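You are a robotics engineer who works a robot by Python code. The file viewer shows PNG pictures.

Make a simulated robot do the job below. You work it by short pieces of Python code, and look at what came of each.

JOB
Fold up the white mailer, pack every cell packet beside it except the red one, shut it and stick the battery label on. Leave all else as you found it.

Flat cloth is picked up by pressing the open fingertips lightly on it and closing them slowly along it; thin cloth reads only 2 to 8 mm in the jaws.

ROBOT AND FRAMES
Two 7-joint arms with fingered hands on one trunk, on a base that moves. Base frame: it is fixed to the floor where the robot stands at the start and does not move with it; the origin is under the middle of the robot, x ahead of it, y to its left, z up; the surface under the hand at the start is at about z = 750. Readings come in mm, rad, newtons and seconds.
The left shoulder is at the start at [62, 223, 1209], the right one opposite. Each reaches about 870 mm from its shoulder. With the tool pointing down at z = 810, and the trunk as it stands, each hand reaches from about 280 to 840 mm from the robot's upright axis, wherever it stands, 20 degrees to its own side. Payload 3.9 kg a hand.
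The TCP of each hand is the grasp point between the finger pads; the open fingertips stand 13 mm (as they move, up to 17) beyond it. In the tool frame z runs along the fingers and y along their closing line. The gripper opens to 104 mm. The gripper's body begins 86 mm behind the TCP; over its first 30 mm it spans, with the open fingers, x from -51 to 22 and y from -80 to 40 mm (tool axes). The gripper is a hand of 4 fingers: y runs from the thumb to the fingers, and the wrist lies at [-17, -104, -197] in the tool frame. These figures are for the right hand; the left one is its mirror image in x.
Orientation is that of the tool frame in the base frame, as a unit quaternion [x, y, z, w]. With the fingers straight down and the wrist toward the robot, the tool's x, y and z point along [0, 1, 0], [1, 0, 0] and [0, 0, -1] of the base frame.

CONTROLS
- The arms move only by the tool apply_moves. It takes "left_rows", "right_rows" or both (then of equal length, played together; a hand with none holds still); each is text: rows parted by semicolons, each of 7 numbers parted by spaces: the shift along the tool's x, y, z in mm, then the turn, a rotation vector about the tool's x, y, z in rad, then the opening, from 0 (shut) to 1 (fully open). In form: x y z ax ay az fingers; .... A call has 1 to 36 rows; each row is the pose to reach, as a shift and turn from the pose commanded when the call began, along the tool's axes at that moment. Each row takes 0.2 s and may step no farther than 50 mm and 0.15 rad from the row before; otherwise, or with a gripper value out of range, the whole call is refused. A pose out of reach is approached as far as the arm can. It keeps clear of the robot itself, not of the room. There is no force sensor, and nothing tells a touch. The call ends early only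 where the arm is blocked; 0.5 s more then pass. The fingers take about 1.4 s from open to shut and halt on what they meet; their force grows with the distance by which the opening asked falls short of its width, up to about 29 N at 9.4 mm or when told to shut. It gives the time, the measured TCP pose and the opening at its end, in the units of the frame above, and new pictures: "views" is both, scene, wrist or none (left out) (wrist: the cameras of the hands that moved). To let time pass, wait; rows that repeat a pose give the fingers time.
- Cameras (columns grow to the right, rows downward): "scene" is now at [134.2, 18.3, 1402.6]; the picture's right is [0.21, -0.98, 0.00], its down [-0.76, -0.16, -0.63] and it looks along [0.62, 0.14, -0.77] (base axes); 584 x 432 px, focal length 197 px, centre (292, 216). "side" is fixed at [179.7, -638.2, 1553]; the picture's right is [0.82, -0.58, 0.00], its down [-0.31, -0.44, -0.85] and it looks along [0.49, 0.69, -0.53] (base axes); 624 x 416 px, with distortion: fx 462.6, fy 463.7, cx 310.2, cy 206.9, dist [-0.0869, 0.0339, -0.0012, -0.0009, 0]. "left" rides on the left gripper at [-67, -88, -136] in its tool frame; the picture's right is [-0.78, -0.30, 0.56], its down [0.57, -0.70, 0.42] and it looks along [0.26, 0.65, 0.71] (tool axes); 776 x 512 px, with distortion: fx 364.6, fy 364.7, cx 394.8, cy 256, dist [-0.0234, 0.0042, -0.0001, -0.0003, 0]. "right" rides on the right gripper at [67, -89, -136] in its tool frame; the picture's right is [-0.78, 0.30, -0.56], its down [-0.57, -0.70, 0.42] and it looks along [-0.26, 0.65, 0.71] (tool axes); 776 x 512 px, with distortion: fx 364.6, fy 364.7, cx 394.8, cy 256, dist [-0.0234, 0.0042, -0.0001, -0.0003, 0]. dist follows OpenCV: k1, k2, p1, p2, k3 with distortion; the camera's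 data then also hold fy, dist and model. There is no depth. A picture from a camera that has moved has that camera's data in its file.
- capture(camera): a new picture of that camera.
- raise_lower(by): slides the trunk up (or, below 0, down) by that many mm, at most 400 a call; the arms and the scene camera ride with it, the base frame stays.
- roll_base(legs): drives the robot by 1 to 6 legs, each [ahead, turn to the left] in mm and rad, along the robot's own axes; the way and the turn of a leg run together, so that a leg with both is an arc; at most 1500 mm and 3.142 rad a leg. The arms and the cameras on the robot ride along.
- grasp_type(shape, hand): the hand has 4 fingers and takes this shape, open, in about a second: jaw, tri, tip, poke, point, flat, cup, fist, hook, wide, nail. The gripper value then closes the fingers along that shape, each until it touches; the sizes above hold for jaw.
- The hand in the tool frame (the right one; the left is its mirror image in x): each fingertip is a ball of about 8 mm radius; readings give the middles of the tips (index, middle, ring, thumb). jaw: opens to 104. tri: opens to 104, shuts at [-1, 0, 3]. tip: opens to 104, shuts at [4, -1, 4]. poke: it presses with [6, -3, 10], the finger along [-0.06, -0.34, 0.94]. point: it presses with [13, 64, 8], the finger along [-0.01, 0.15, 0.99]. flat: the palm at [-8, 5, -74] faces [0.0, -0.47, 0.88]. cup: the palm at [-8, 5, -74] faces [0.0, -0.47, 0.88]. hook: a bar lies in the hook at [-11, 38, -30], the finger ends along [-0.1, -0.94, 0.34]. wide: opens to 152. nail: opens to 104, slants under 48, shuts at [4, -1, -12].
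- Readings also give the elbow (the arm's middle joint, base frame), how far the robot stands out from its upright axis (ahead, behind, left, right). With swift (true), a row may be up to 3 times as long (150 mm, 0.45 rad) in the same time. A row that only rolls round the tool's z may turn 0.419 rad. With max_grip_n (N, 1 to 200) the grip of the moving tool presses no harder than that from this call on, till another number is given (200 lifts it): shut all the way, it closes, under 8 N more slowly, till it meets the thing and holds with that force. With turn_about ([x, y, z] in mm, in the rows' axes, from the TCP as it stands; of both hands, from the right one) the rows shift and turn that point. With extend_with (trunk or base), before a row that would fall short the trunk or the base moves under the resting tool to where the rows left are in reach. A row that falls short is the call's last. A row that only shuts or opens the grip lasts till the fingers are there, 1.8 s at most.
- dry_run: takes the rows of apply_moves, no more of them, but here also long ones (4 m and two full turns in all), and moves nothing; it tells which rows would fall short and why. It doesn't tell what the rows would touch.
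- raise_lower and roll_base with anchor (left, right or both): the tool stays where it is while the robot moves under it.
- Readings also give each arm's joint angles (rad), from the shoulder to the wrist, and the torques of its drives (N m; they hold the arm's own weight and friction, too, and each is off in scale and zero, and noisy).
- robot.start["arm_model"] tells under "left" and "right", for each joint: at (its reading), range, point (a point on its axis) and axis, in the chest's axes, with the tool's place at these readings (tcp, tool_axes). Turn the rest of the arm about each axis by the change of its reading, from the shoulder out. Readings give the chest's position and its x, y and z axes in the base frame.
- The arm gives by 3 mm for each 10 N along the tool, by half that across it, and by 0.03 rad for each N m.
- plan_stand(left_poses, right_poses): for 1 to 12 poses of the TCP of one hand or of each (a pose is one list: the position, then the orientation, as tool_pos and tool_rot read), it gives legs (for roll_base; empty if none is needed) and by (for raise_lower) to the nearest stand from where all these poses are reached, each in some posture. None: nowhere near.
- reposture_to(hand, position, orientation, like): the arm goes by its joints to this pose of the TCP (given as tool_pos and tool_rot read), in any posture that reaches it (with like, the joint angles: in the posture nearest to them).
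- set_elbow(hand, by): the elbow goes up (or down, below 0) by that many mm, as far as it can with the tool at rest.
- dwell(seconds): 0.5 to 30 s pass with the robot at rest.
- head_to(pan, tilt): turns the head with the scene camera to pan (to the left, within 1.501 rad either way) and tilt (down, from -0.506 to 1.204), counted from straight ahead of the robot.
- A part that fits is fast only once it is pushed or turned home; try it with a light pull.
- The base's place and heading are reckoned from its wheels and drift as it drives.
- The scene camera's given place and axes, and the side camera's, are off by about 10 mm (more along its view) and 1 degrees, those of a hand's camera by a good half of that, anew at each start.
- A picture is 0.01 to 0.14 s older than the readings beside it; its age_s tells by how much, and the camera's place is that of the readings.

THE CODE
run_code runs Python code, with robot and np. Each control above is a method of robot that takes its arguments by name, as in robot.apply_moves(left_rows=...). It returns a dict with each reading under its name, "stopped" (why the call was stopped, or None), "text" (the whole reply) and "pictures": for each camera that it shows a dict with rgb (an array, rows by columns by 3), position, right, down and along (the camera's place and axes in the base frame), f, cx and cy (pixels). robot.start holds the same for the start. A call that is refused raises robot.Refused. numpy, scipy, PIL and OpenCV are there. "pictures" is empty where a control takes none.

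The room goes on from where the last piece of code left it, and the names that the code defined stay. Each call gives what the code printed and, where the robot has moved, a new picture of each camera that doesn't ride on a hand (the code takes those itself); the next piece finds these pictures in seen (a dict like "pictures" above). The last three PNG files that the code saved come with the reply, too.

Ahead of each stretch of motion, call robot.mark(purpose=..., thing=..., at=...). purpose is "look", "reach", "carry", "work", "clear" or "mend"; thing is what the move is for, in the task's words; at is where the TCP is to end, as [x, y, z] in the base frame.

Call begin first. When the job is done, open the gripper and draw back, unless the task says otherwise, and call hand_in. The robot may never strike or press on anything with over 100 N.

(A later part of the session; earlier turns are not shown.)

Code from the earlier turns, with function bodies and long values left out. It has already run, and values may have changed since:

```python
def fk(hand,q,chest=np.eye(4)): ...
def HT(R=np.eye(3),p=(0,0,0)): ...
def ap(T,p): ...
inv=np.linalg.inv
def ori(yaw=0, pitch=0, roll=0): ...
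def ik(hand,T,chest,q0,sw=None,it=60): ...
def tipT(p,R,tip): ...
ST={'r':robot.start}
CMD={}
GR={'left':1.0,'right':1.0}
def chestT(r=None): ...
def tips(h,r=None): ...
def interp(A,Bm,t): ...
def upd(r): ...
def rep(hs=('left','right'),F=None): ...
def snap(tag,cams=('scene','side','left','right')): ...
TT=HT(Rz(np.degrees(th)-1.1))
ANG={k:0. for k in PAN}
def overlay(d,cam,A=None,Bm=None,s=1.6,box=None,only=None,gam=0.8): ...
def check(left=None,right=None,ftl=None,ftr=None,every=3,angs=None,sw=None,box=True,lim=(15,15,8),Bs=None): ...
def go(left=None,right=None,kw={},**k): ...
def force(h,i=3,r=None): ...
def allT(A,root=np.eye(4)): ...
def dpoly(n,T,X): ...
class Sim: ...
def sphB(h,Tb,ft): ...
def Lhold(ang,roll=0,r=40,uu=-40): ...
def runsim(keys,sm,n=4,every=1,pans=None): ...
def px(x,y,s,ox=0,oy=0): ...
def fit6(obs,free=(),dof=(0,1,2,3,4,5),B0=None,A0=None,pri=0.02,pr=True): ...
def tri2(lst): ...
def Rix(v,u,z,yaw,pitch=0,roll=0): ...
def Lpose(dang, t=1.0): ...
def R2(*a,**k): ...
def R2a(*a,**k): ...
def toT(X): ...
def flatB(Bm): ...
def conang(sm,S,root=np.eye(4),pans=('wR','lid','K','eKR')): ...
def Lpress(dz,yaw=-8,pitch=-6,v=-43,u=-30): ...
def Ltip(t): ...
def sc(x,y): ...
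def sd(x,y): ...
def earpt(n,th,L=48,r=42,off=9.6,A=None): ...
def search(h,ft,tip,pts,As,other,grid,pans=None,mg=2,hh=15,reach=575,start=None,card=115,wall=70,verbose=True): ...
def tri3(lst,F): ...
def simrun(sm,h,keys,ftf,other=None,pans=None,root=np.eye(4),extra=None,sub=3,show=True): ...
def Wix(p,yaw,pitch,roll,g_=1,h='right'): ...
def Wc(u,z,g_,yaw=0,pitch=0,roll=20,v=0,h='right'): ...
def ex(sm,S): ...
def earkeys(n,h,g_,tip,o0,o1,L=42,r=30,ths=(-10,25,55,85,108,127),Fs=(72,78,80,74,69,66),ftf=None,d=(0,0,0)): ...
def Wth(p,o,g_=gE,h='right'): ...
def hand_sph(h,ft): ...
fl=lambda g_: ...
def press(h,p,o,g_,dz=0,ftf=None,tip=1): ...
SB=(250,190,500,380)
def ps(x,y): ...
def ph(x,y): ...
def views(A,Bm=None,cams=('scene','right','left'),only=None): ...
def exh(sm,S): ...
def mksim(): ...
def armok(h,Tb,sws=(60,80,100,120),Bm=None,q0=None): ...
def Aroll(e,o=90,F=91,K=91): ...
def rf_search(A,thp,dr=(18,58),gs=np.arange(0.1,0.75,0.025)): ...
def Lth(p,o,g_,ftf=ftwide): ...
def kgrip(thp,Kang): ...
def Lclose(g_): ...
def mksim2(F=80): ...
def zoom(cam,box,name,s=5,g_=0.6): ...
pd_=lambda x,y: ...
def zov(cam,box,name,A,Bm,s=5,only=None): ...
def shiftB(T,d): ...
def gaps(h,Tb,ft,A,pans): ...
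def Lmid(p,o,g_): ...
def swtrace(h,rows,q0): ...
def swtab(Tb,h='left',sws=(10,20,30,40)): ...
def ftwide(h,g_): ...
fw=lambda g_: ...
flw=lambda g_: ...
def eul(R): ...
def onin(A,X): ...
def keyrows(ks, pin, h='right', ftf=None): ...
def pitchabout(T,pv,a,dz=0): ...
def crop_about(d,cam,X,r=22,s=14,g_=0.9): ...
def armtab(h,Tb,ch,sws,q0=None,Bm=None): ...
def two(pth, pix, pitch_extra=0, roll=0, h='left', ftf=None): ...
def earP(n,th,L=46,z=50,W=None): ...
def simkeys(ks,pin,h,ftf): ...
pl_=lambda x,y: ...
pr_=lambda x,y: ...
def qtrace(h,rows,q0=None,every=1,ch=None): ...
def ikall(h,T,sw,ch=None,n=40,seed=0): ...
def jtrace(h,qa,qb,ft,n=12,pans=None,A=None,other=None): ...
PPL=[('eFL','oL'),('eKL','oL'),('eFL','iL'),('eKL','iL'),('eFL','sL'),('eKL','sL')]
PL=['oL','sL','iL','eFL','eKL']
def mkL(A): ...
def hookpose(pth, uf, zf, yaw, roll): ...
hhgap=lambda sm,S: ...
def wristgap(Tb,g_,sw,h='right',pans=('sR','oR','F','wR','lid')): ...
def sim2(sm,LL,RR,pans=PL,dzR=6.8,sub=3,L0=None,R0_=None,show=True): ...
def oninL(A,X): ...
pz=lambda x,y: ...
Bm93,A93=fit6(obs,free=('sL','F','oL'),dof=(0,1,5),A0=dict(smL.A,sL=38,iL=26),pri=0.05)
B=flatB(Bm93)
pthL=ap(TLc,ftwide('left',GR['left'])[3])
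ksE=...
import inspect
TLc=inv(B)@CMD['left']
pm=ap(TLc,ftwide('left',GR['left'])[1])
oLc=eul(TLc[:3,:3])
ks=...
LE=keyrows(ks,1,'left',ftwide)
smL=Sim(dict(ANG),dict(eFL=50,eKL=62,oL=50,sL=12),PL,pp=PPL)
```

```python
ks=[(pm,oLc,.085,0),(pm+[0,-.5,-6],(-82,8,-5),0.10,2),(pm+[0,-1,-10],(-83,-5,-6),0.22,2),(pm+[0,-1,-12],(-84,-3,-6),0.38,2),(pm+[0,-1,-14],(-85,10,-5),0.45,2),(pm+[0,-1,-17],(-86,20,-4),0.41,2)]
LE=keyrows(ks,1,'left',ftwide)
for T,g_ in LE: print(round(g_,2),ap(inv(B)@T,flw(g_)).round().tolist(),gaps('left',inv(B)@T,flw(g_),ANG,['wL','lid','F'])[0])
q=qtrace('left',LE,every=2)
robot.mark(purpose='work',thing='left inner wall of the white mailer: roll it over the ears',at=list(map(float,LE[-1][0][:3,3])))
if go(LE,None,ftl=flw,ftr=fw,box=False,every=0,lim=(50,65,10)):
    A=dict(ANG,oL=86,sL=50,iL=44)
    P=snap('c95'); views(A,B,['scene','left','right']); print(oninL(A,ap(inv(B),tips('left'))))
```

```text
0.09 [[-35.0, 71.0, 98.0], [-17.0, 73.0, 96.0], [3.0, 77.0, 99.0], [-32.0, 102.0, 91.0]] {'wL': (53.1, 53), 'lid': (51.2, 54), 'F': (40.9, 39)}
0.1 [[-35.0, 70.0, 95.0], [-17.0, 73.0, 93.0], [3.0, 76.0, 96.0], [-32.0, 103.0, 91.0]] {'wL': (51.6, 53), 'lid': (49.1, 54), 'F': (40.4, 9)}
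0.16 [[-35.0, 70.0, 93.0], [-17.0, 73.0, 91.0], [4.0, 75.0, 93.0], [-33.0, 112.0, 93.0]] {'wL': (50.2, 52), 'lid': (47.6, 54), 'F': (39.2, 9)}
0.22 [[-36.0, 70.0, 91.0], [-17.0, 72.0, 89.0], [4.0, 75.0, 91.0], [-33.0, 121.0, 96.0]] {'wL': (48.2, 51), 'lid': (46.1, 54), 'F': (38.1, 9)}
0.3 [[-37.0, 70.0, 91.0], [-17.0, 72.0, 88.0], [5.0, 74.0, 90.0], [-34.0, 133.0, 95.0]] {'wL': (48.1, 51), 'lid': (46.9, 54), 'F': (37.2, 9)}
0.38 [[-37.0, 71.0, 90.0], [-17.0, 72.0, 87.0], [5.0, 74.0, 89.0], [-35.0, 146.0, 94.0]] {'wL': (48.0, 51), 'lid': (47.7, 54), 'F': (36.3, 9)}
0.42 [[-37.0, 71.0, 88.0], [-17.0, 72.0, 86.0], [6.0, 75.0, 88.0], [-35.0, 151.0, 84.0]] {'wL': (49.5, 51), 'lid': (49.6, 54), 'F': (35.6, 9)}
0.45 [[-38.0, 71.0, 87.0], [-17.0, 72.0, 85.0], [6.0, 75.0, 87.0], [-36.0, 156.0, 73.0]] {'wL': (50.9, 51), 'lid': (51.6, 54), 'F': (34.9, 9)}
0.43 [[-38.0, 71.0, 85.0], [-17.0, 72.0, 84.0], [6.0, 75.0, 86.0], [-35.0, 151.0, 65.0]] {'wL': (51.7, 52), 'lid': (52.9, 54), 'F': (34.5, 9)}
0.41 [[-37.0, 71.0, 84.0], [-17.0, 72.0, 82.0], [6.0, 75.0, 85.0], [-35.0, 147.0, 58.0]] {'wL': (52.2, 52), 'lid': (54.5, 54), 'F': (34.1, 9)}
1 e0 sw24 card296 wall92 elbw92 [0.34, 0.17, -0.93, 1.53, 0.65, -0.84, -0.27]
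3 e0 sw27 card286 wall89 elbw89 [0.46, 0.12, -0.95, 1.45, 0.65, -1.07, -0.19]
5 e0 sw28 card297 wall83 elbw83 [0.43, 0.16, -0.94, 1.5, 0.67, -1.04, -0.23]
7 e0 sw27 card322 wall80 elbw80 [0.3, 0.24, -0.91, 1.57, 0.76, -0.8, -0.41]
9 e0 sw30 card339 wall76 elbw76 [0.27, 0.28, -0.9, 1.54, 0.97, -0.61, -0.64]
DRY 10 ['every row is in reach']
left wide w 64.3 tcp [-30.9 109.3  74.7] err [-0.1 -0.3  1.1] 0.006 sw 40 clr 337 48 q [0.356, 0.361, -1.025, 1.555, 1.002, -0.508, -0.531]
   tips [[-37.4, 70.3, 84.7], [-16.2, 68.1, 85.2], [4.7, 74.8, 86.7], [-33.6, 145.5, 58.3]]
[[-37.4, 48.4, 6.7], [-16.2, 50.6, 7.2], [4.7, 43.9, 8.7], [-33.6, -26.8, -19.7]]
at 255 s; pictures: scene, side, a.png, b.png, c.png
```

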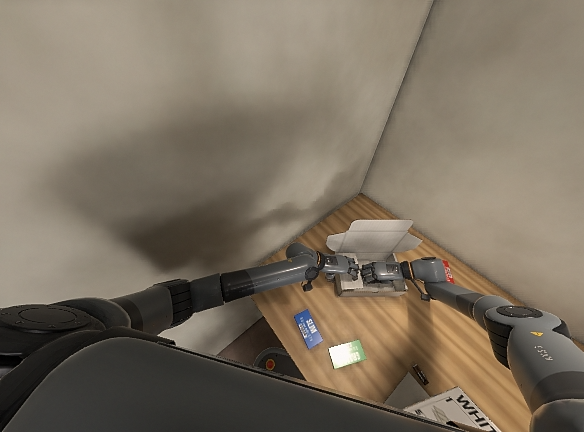

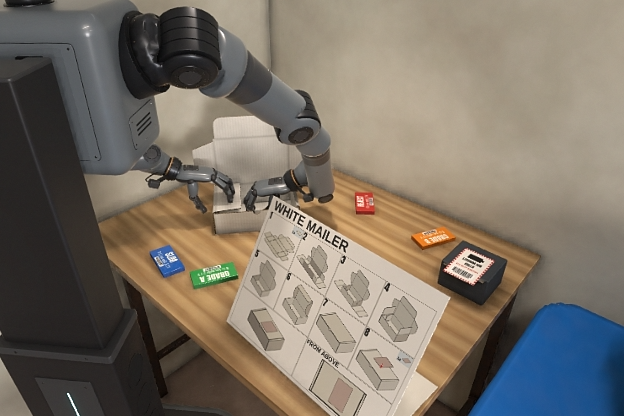

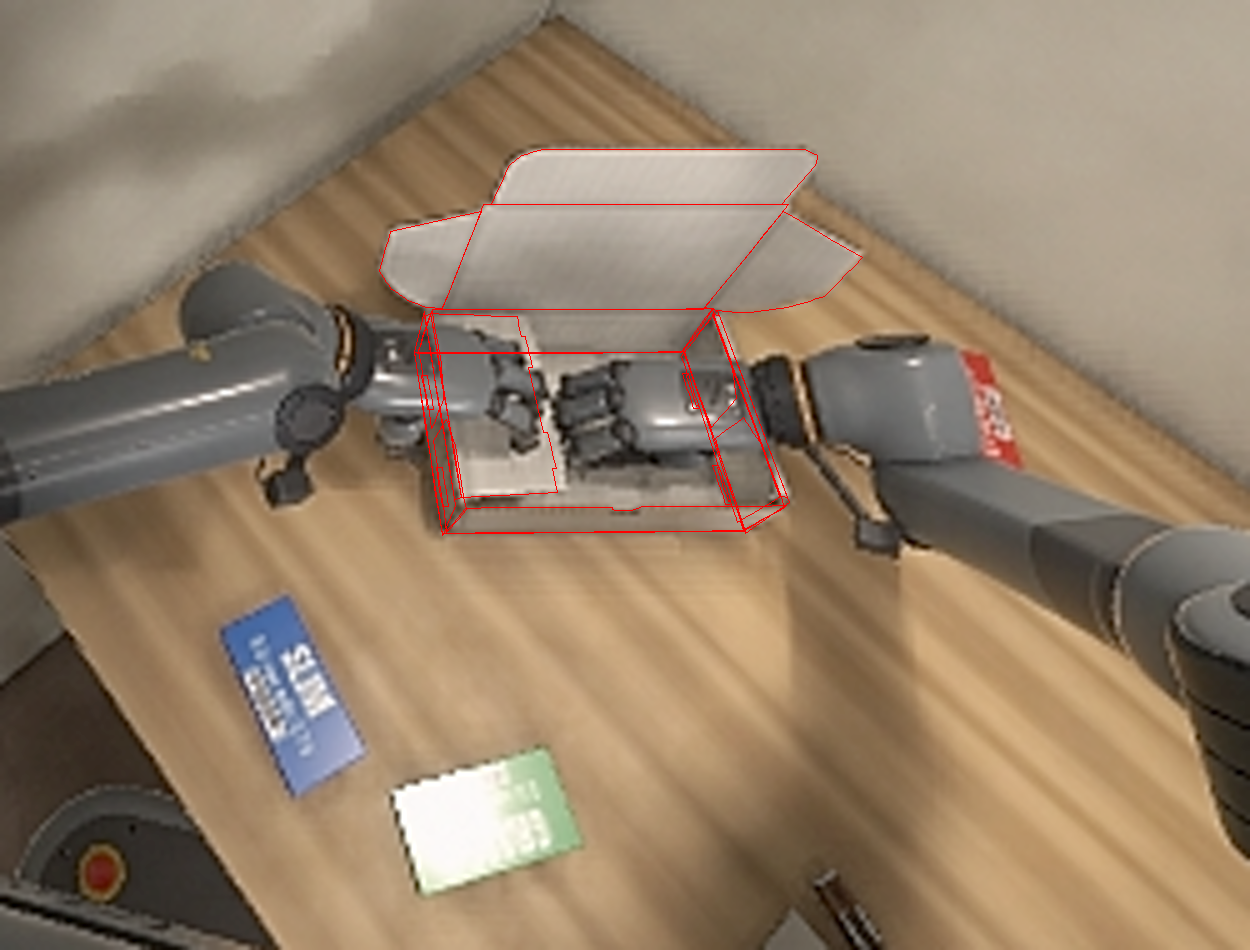

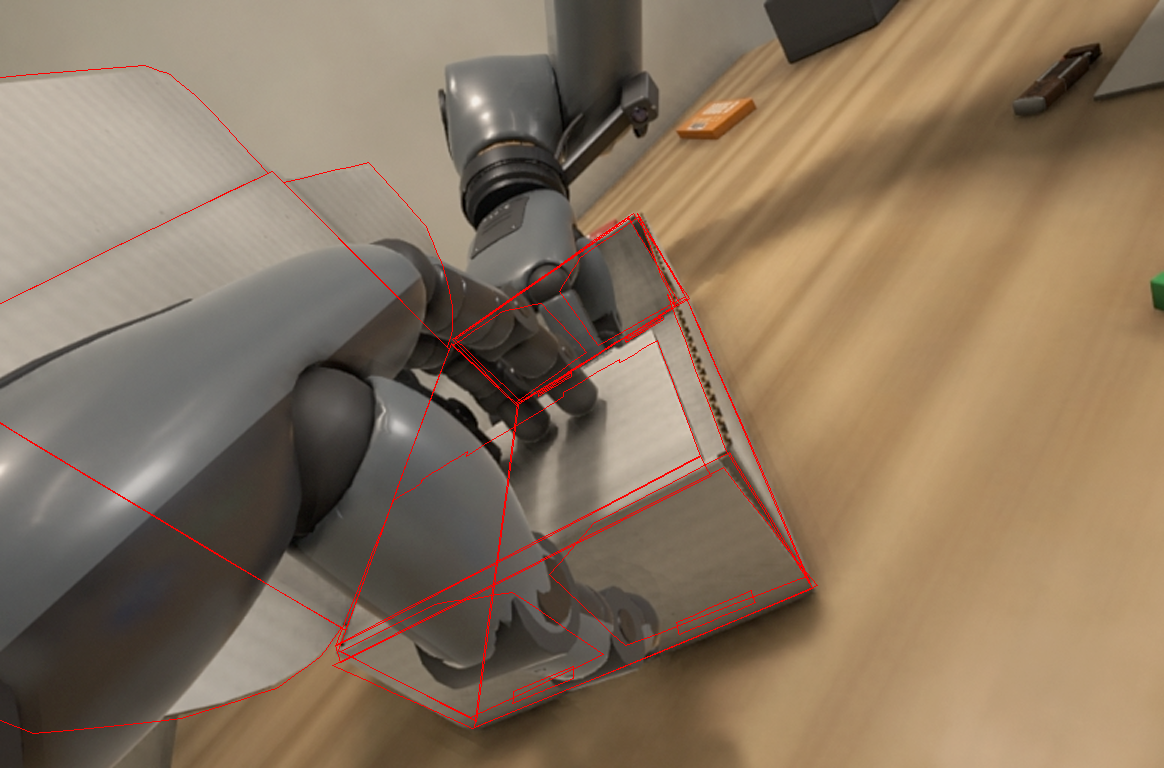

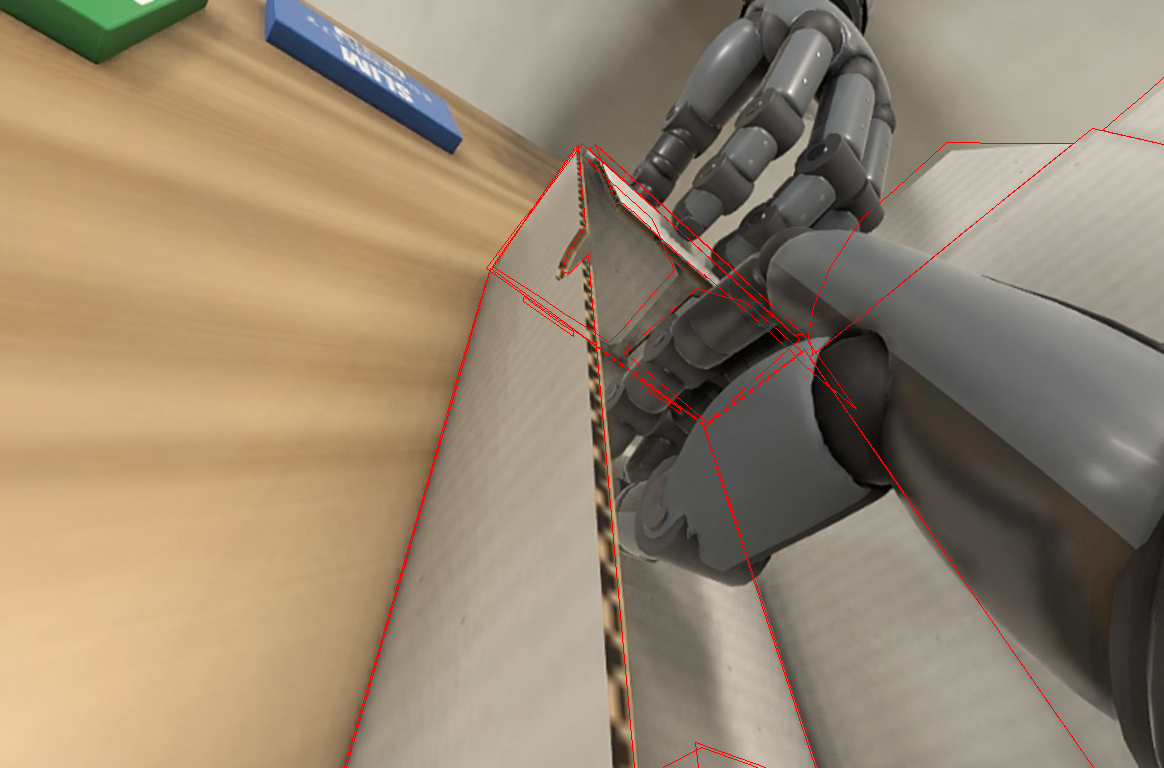

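```python
ANG.update(oL=90,sL=48,iL=42)
TLc=inv(B)@CMD['left']; pm=ap(TLc,ftwide('left',GR['left'])[1]); oLc=eul(TLc[:3,:3]); print(pm,oLc)
ks=[(pm,oLc,.41,0),((-17,68,66),(-87,16,-4),0.335,2),((-17,71,50.5),(-88,10,-3),0.27,2),((-17,79,39.5),(-90,5,-2),0.21,2),((-17,89,31.5),(-90,2,-1),0.14,2)]
LE=keyrows(ks,1,'left',ftwide)
for T,g_ in LE: print(round(g_,2),ap(inv(B)@T,flw(g_)).round().tolist(),gaps('left',inv(B)@T,flw(g_),ANG,['wL','lid','F','oL','sL'])[0])
for sw_ in (40,25,15,5):
    q0,e=ik('left',CMD['left'],chestT(),ST['r']['left_joint angles'],sw_,it=60); print(sw_,ap(inv(TT),fk('left',q0,chestT())[1][3]).round()); q=qtrace('left',LE,q0,every=4)
check(LE,None,ftl=flw,ftr=fw,box=False,every=2,lim=(50,30,10))
print(ST['r']['left_elbow'])
```

```text
[-16.5  72.3  82.4] (np.float64(-86.0), np.float64(20.0), np.float64(-4.0))
0.37 [[-37.0, 69.0, 75.0], [-17.0, 70.0, 74.0], [5.0, 73.0, 76.0], [-34.0, 140.0, 54.0]] {'wL': (51.4, 51), 'lid': (53.0, 54), 'F': (32.9, 9), 'oL': (12.3, 39), 'sL': (17.7, 37)}
0.34 [[-37.0, 67.0, 67.0], [-17.0, 68.0, 66.0], [5.0, 70.0, 68.0], [-33.0, 133.0, 49.0]] {'wL': (50.6, 51), 'lid': (52.2, 54), 'F': (32.4, 9), 'oL': (5.5, 39), 'sL': (13.0, 36)}
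0.3 [[-37.0, 69.0, 59.0], [-17.0, 69.0, 58.0], [4.0, 71.0, 61.0], [-31.0, 131.0, 46.0]] {'wL': (50.3, 50), 'lid': (52.2, 54), 'F': (32.2, 9), 'oL': (3.1, 39), 'sL': (11.4, 36)}
0.27 [[-37.0, 71.0, 51.0], [-17.0, 71.0, 50.0], [4.0, 72.0, 53.0], [-30.0, 128.0, 42.0]] {'wL': (49.2, 55), 'lid': (52.3, 54), 'F': (32.0, 9), 'oL': (0.4, 39), 'sL': (8.5, 35)}
0.24 [[-37.0, 75.0, 46.0], [-17.0, 75.0, 45.0], [4.0, 76.0, 48.0], [-29.0, 128.0, 40.0]] {'wL': (47.3, 55), 'lid': (52.5, 54), 'F': (31.9, 9), 'oL': (0.4, 39), 'sL': (8.5, 35)}
0.21 [[-37.0, 79.0, 40.0], [-17.0, 79.0, 40.0], [4.0, 79.0, 43.0], [-28.0, 128.0, 37.0]] {'wL': (45.8, 55), 'lid': (52.7, 53), 'F': (31.6, 6), 'oL': (0.3, 39), 'sL': (8.8, 35)}
0.17 [[-36.0, 84.0, 36.0], [-17.0, 84.0, 35.0], [3.0, 84.0, 39.0], [-28.0, 128.0, 34.0]] {'wL': (46.8, 55), 'lid': (53.5, 53), 'F': (31.2, 3), 'oL': (-0.0, 39), 'sL': (9.3, 34)}
0.14 [[-36.0, 89.0, 32.0], [-17.0, 89.0, 31.0], [3.0, 89.0, 35.0], [-28.0, 127.0, 32.0]] {'wL': (47.8, 55), 'lid': (54.3, 53), 'F': (30.7, 3), 'oL': (-0.3, 39), 'sL': (9.6, 34)}
40 [ 211.  436. 1126.]
3 e0 sw38 card311 wall60 elbw60 [0.44, 0.26, -1.07, 1.41, 0.87, -0.63, -0.43]
7 e0 sw39 card298 wall64 elbw64 [0.49, 0.22, -1.11, 1.35, 0.79, -0.73, -0.37]
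25 [ 201.  392. 1107.]
3 e0 sw24 card312 wall98 elbw98 [0.32, 0.15, -0.9, 1.4, 0.81, -0.76, -0.58]
7 e0 sw25 card297 wall99 elbw99 [0.37, 0.12, -0.94, 1.33, 0.71, -0.83, -0.51]
15 [ 199.  361. 1099.]
3 e0 sw15 card313 wall125 elbw125 [0.26, 0.07, -0.79, 1.38, 0.75, -0.83, -0.67]
7 e0 sw16 card297 wall125 elbw125 [0.31, 0.05, -0.84, 1.32, 0.64, -0.9, -0.61]
5 [ 202.  329. 1095.]
3 e0 sw5 card315 wall133 elbw153 [0.2, -0.02, -0.68, 1.37, 0.68, -0.9, -0.77]
7 e0 sw6 card298 wall142 elbw151 [0.25, -0.04, -0.73, 1.3, 0.57, -0.95, -0.7]
 1 hh(31, m2, m1) | l e0 sw39 j6 -0.6 j7 -0.5 env(311, 54, 40.9) 
 3 hh(26, m2, m1) | l e0 sw38 j6 -0.6 j7 -0.4 env(305, 61, 33.8) 
 5 hh(25, m1, m1) | l e0 sw39 j6 -0.7 j7 -0.4 env(304, 61, 28.4) 
 7 hh(27, m1, m1) | l e0 sw39 j6 -0.7 j7 -0.4 env(298, 64, 23.1) 
[126.4, 466.7, 1125.7]
at 255 s; pictures: none, as the robot has not moved
```

```python
robot.mark(purpose='work',thing='left inner wall of the white mailer: roll it down over the ears',at=list(map(float,LE[-1][0][:3,3])))
r=upd(robot.set_elbow(hand='left',by=-28)); rep(['left'])
if go(LE,None,ftl=flw,ftr=fw,box=False,every=0,lim=(50,60,10)):
    A=dict(ANG,oL=90,sL=78,iL=82)
    P=snap('c96'); views(A,B,['scene','left','right']); print(oninL(A,ap(inv(B),tips('left'))))
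```

```text
left wide w 62.5 tcp [-31.9 108.3  75.9] err [-1.1 -1.3  2.3] 0.009 sw 21 clr 342 102 q [0.199, 0.201, -0.799, 1.539, 0.944, -0.696, -0.735]
   tips [[-38.6, 69.3, 86.0], [-17.7, 72.6, 85.1], [3.6, 73.7, 87.9], [-34.6, 144.5, 59.4]]
DRY 8 ['every row is in reach']
left wide w 24.7 tcp [-27.9 109.   41.8] err [0.1 1.2 6.8] 0.008 sw 28 clr 297 89 q [0.393, 0.155, -0.979, 1.367, 0.714, -0.82, -0.464]
   tips [[-35.4, 90.8, 39.8], [-16.2, 89.6, 39.2], [3.1, 90.4, 43.4], [-28.0, 123.5, 40.2]]
[[-35.4, 40.6, 8.0], [-16.2, 41.5, 8.8], [3.1, 37.4, 9.6], [-28.0, 29.0, -22.7]]
at 258 s; pictures: scene, side, a.png, b.png, c.png
```

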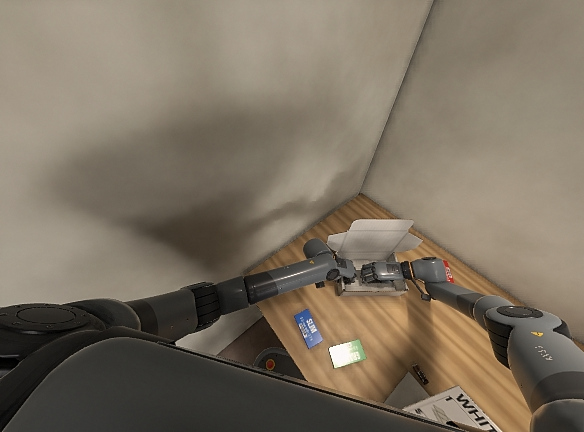

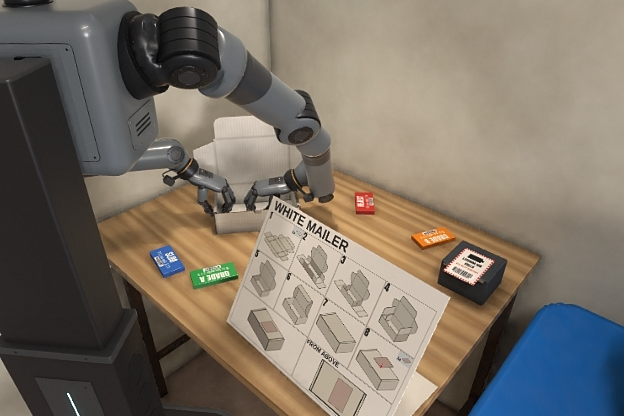

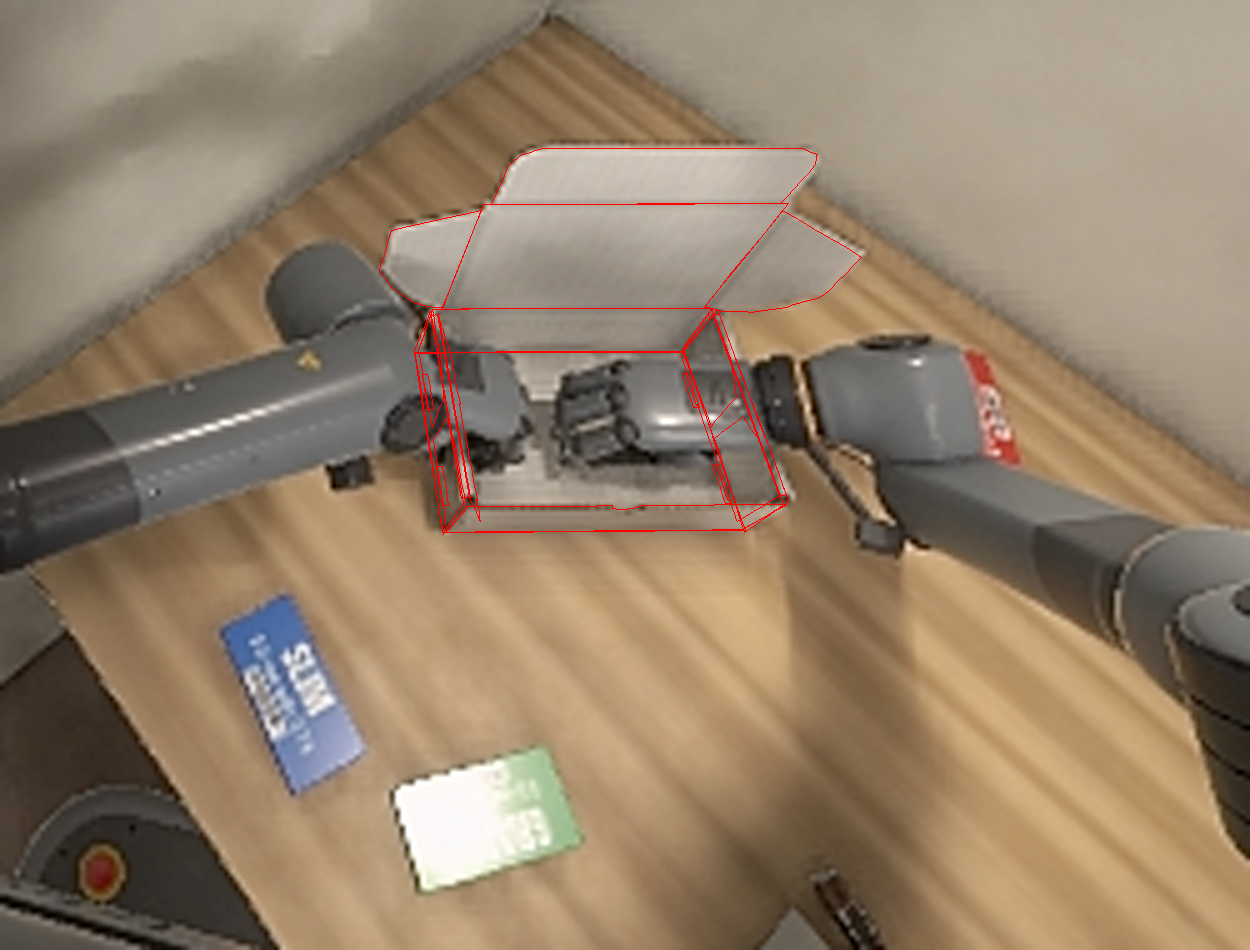

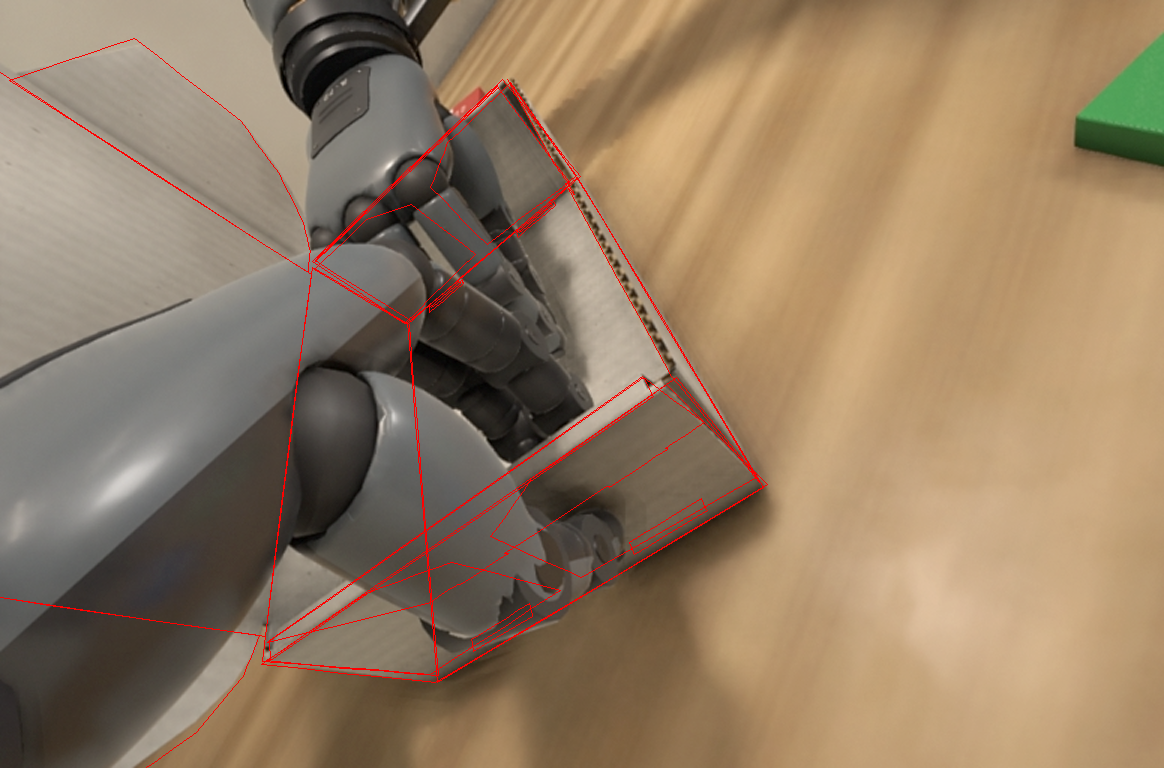

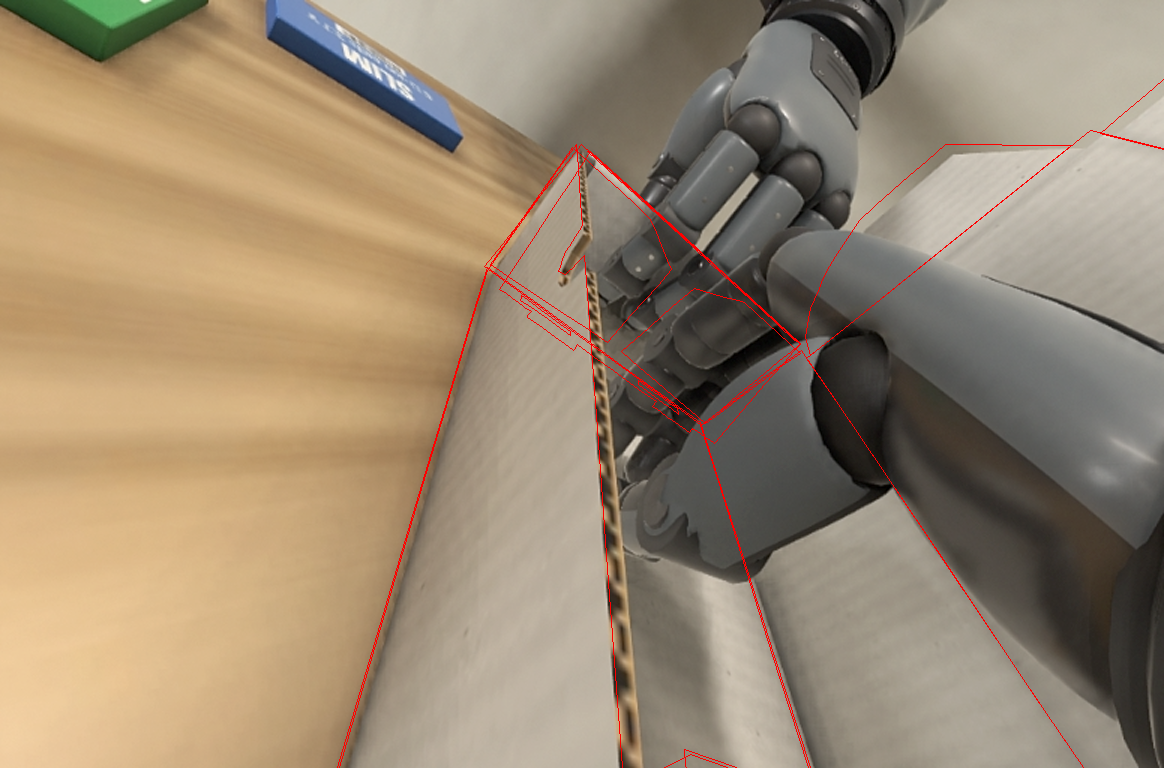

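```python
zoom('right',(360,80,560,290),'a.png',5,0.55)
zoom('left',(380,200,540,360),'b.png',6,0.7)
print(force('left'), ST['r']['left_fingertips'])
```

```text
[ 1.3  1.6 -0.9] [[-7.6, 18.1, 2.8], [11.6, 19.3, 3.2], [30.9, 18.8, -1.2], [-0.1, -14.6, 1.0]]
at 258 s; pictures: a.png, b.png
```

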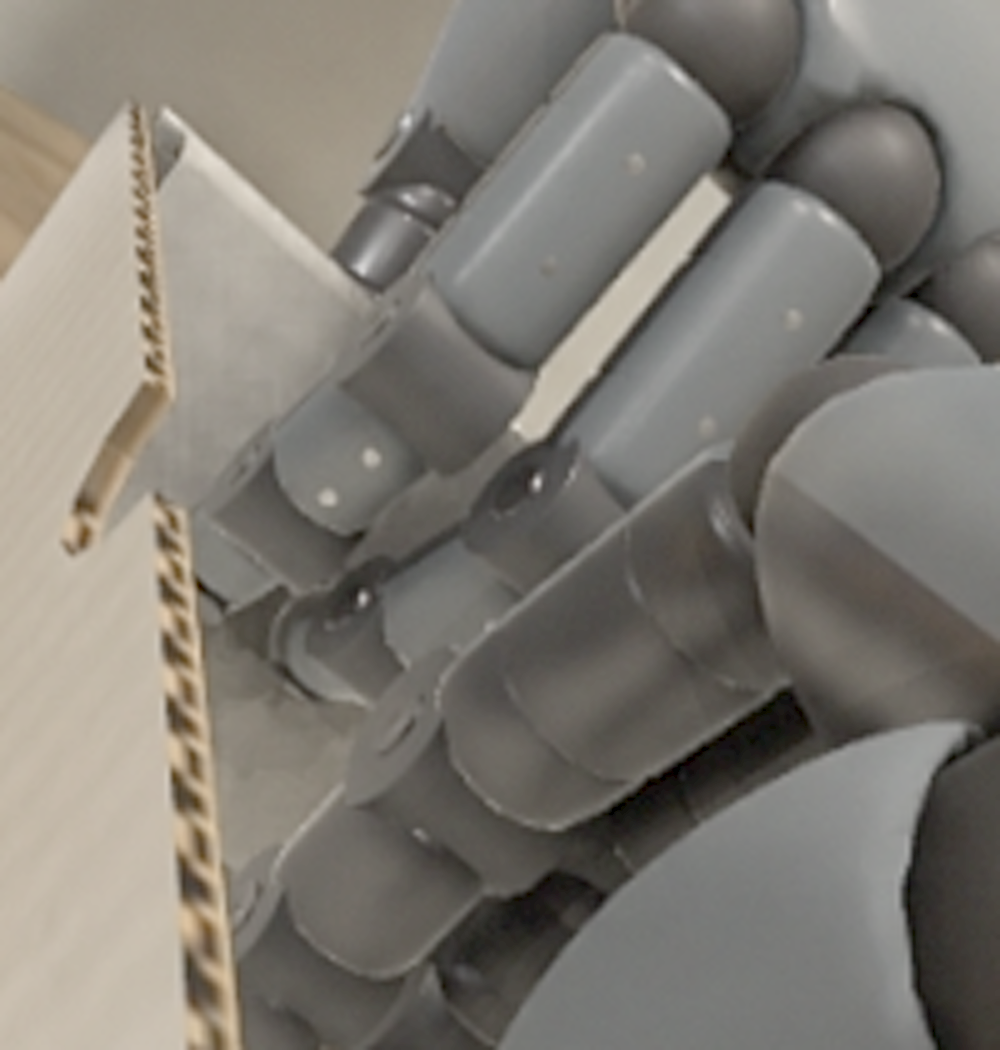

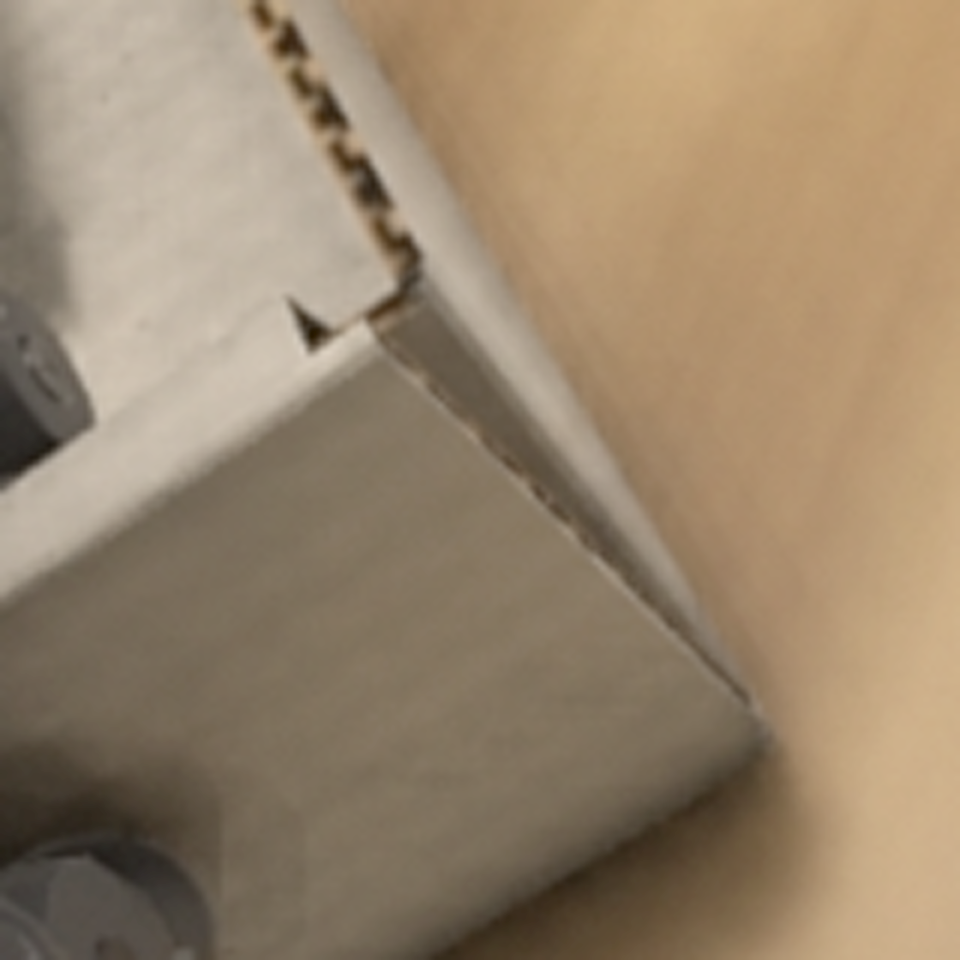

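```python
TLc=inv(B)@CMD['left']; print(TLc[:3,3],eul(TLc[:3,:3]))
Tq=HT(ori(-90,6,-1),(TLc[0,3],113.0,TLc[2,3]+4))
LE=[(B@interp(TLc,Tq,t),g_) for t,g_ in ((0.35,0.09),(0.7,0.04),(1,0.0))]+[(B@Tq,0.0)]*2
robot.mark(purpose='work',thing='press the left inner wall out against the ears',at=list(map(float,LE[-1][0][:3,3])))
if go(LE,None,ftl=flw,ftr=fw,box=False,every=0,lim=(50,60,10)):
    print(ST['r']['left_fingertips']); print([l for l in ST['r']['text'].split('\n') if not l.startswith(('left','right','trunk','robot','stands','chest','head'))])
    A=dict(ANG,oL=90,sL=90,iL=90)
    P=snap('c97'); views(A,B,['scene','left']); zoom('right',(360,80,560,290),'c.png',5,0.55)
```

```text
[-27.9 107.8  35. ] (np.float64(-90.0), np.float64(2.0), np.float64(-1.0))
DRY 5 ['every row is in reach']
left wide w 20.1 tcp [-29.  110.4  41.3] err [-1.  -2.6  2.3] 0.005 sw 31 clr 306 80 q [0.379, 0.206, -0.99, 1.408, 0.777, -0.757, -0.499]
   tips [[-36.6, 92.2, 40.5], [-18.0, 92.2, 39.1], [3.1, 92.3, 42.3], [-29.0, 122.4, 38.8]]
[[-7.6, 18.1, 2.8], [11.0, 18.0, 3.9], [32.0, 18.2, 0.4], [0.0, -12.1, 1.3]]
['clock: 259.3']
at 259 s; pictures: scene, side, a.png, b.png, c.png
```

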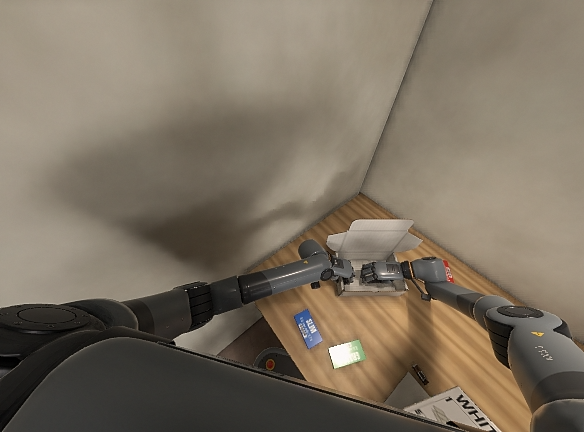

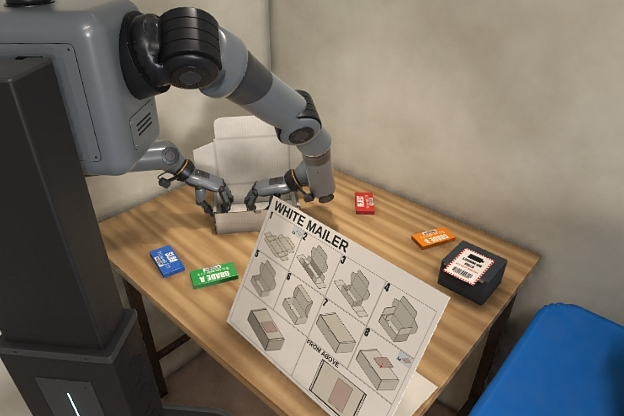

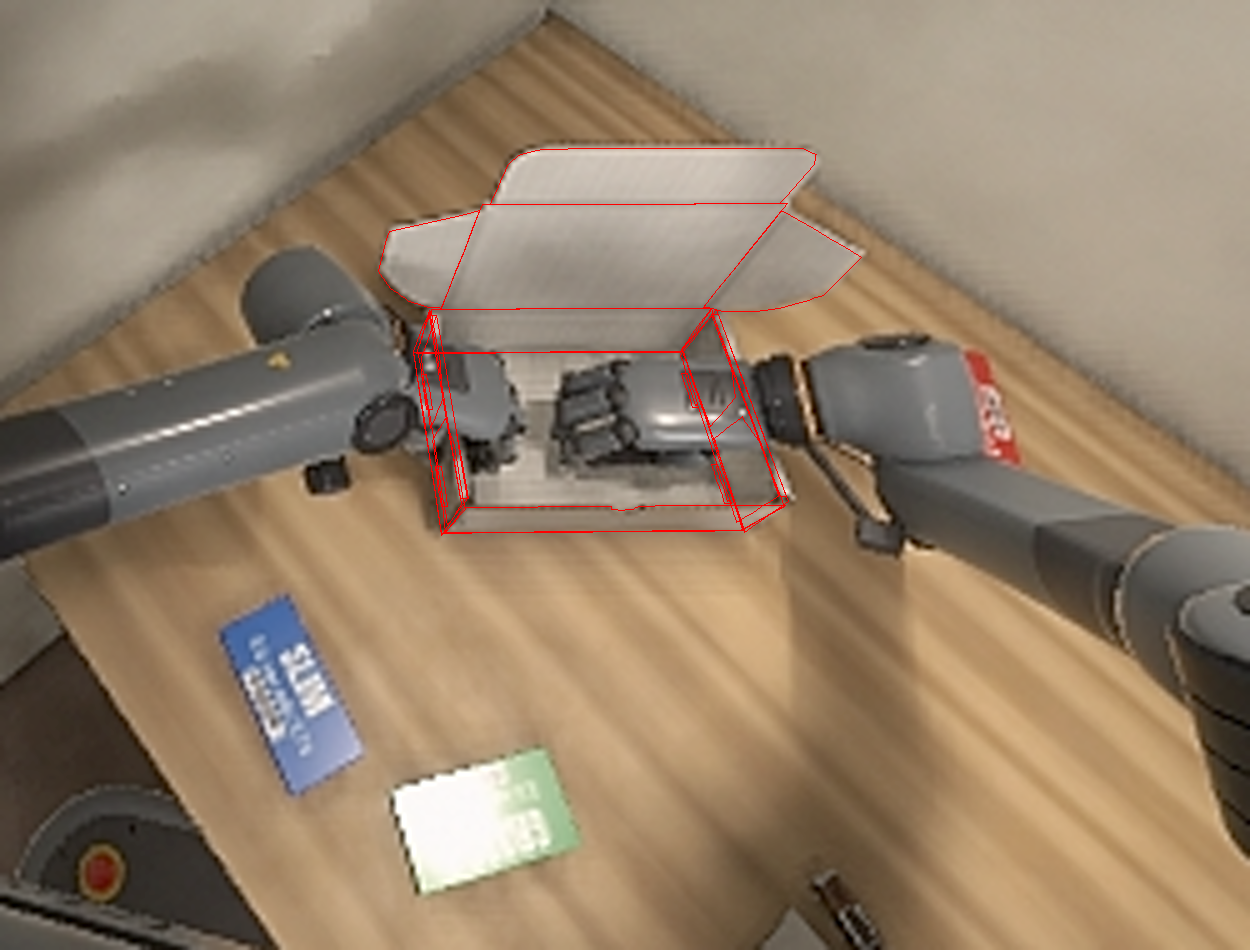

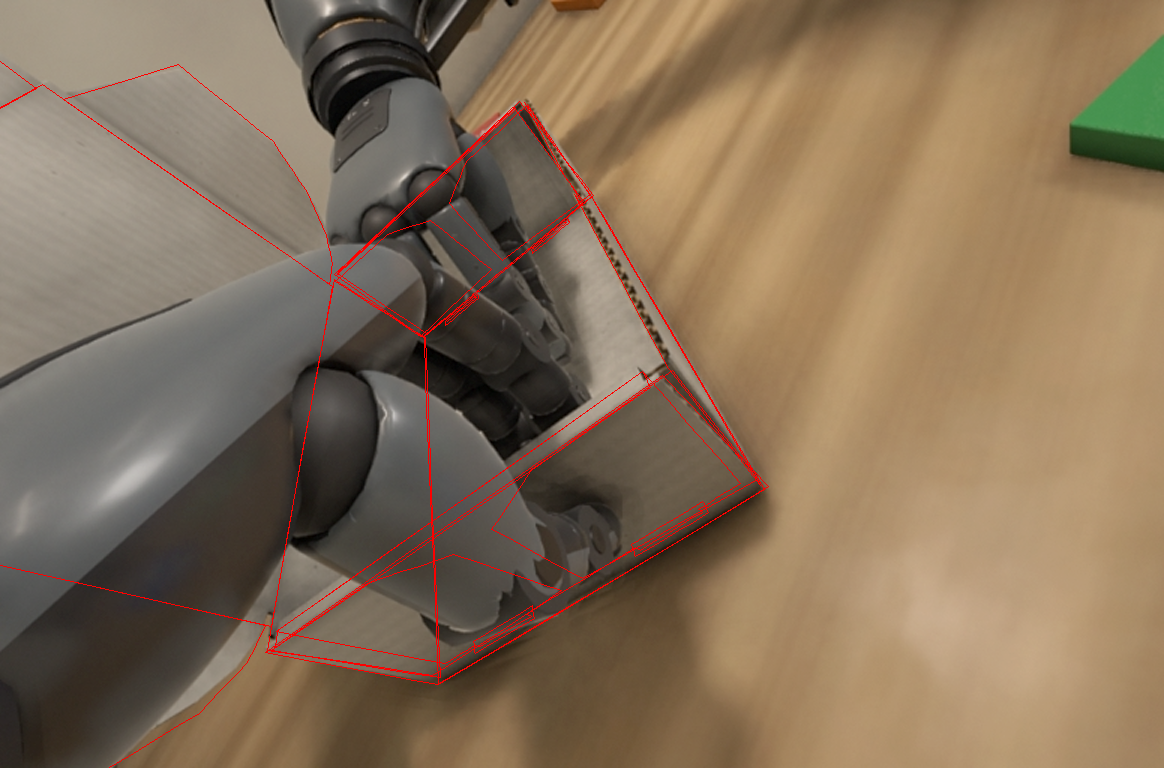

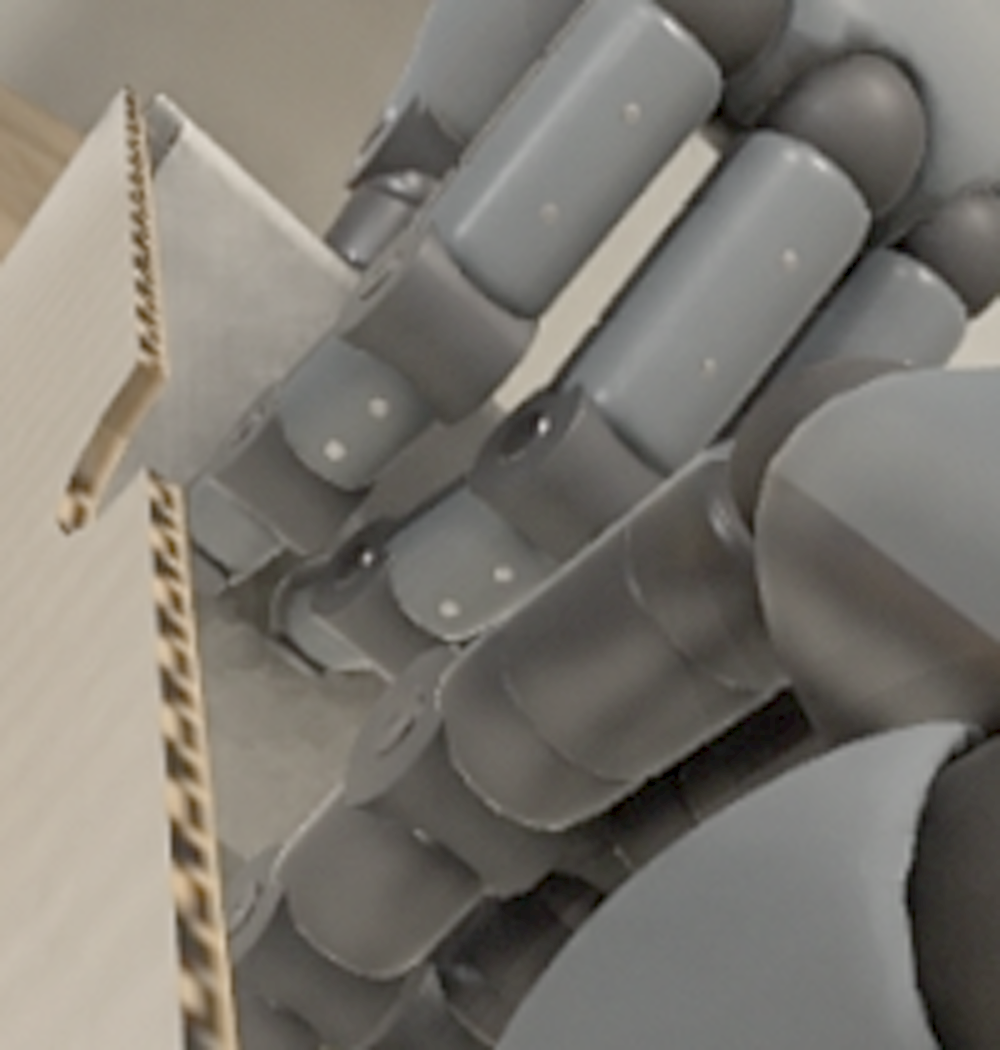

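```python
TLc=inv(B)@CMD['left']; pv=ap(TLc,np.array([0,-12,1.]))
LE=[(B@pitchabout(TLc,pv,-a,dz),0.0) for a,dz in ((3,0),(6,0),(9,0),(9,0))]
print(eul((inv(B)@LE[-1][0])[:3,:3])); qtrace('left',LE,every=4)
if go(LE,None,ftl=flw,ftr=fw,box=False,every=0,lim=(50,60,10)):
    print(ST['r']['left_fingertips'])
    P=snap('c98'); views(A,B,['scene','left']); zoom('right',(360,80,560,290),'c.png',5,0.55)
```

```text
(np.float64(-90.2), np.float64(15.0), np.float64(-1.0))
3 e0 sw34 card333 wall71 elbw71 [0.34, 0.26, -0.96, 1.43, 0.99, -0.62, -0.7]
DRY 4 ['every row is in reach']
left wide w 12.8 tcp [-28.8 115.3  41.8] err [-0.9  1.8  0.9] 0.005 sw 34 clr 332 71 q [0.337, 0.265, -0.965, 1.438, 0.969, -0.621, -0.682]
   tips [[-36.3, 102.7, 41.5], [-17.7, 102.1, 42.2], [3.0, 101.1, 46.4], [-27.9, 122.4, 40.1]]
[[-7.5, 12.1, 3.6], [11.1, 12.9, 2.8], [31.7, 15.0, -1.3], [0.9, -7.3, -0.2]]
at 261 s; pictures: scene, side, a.png, b.png, c.png
```

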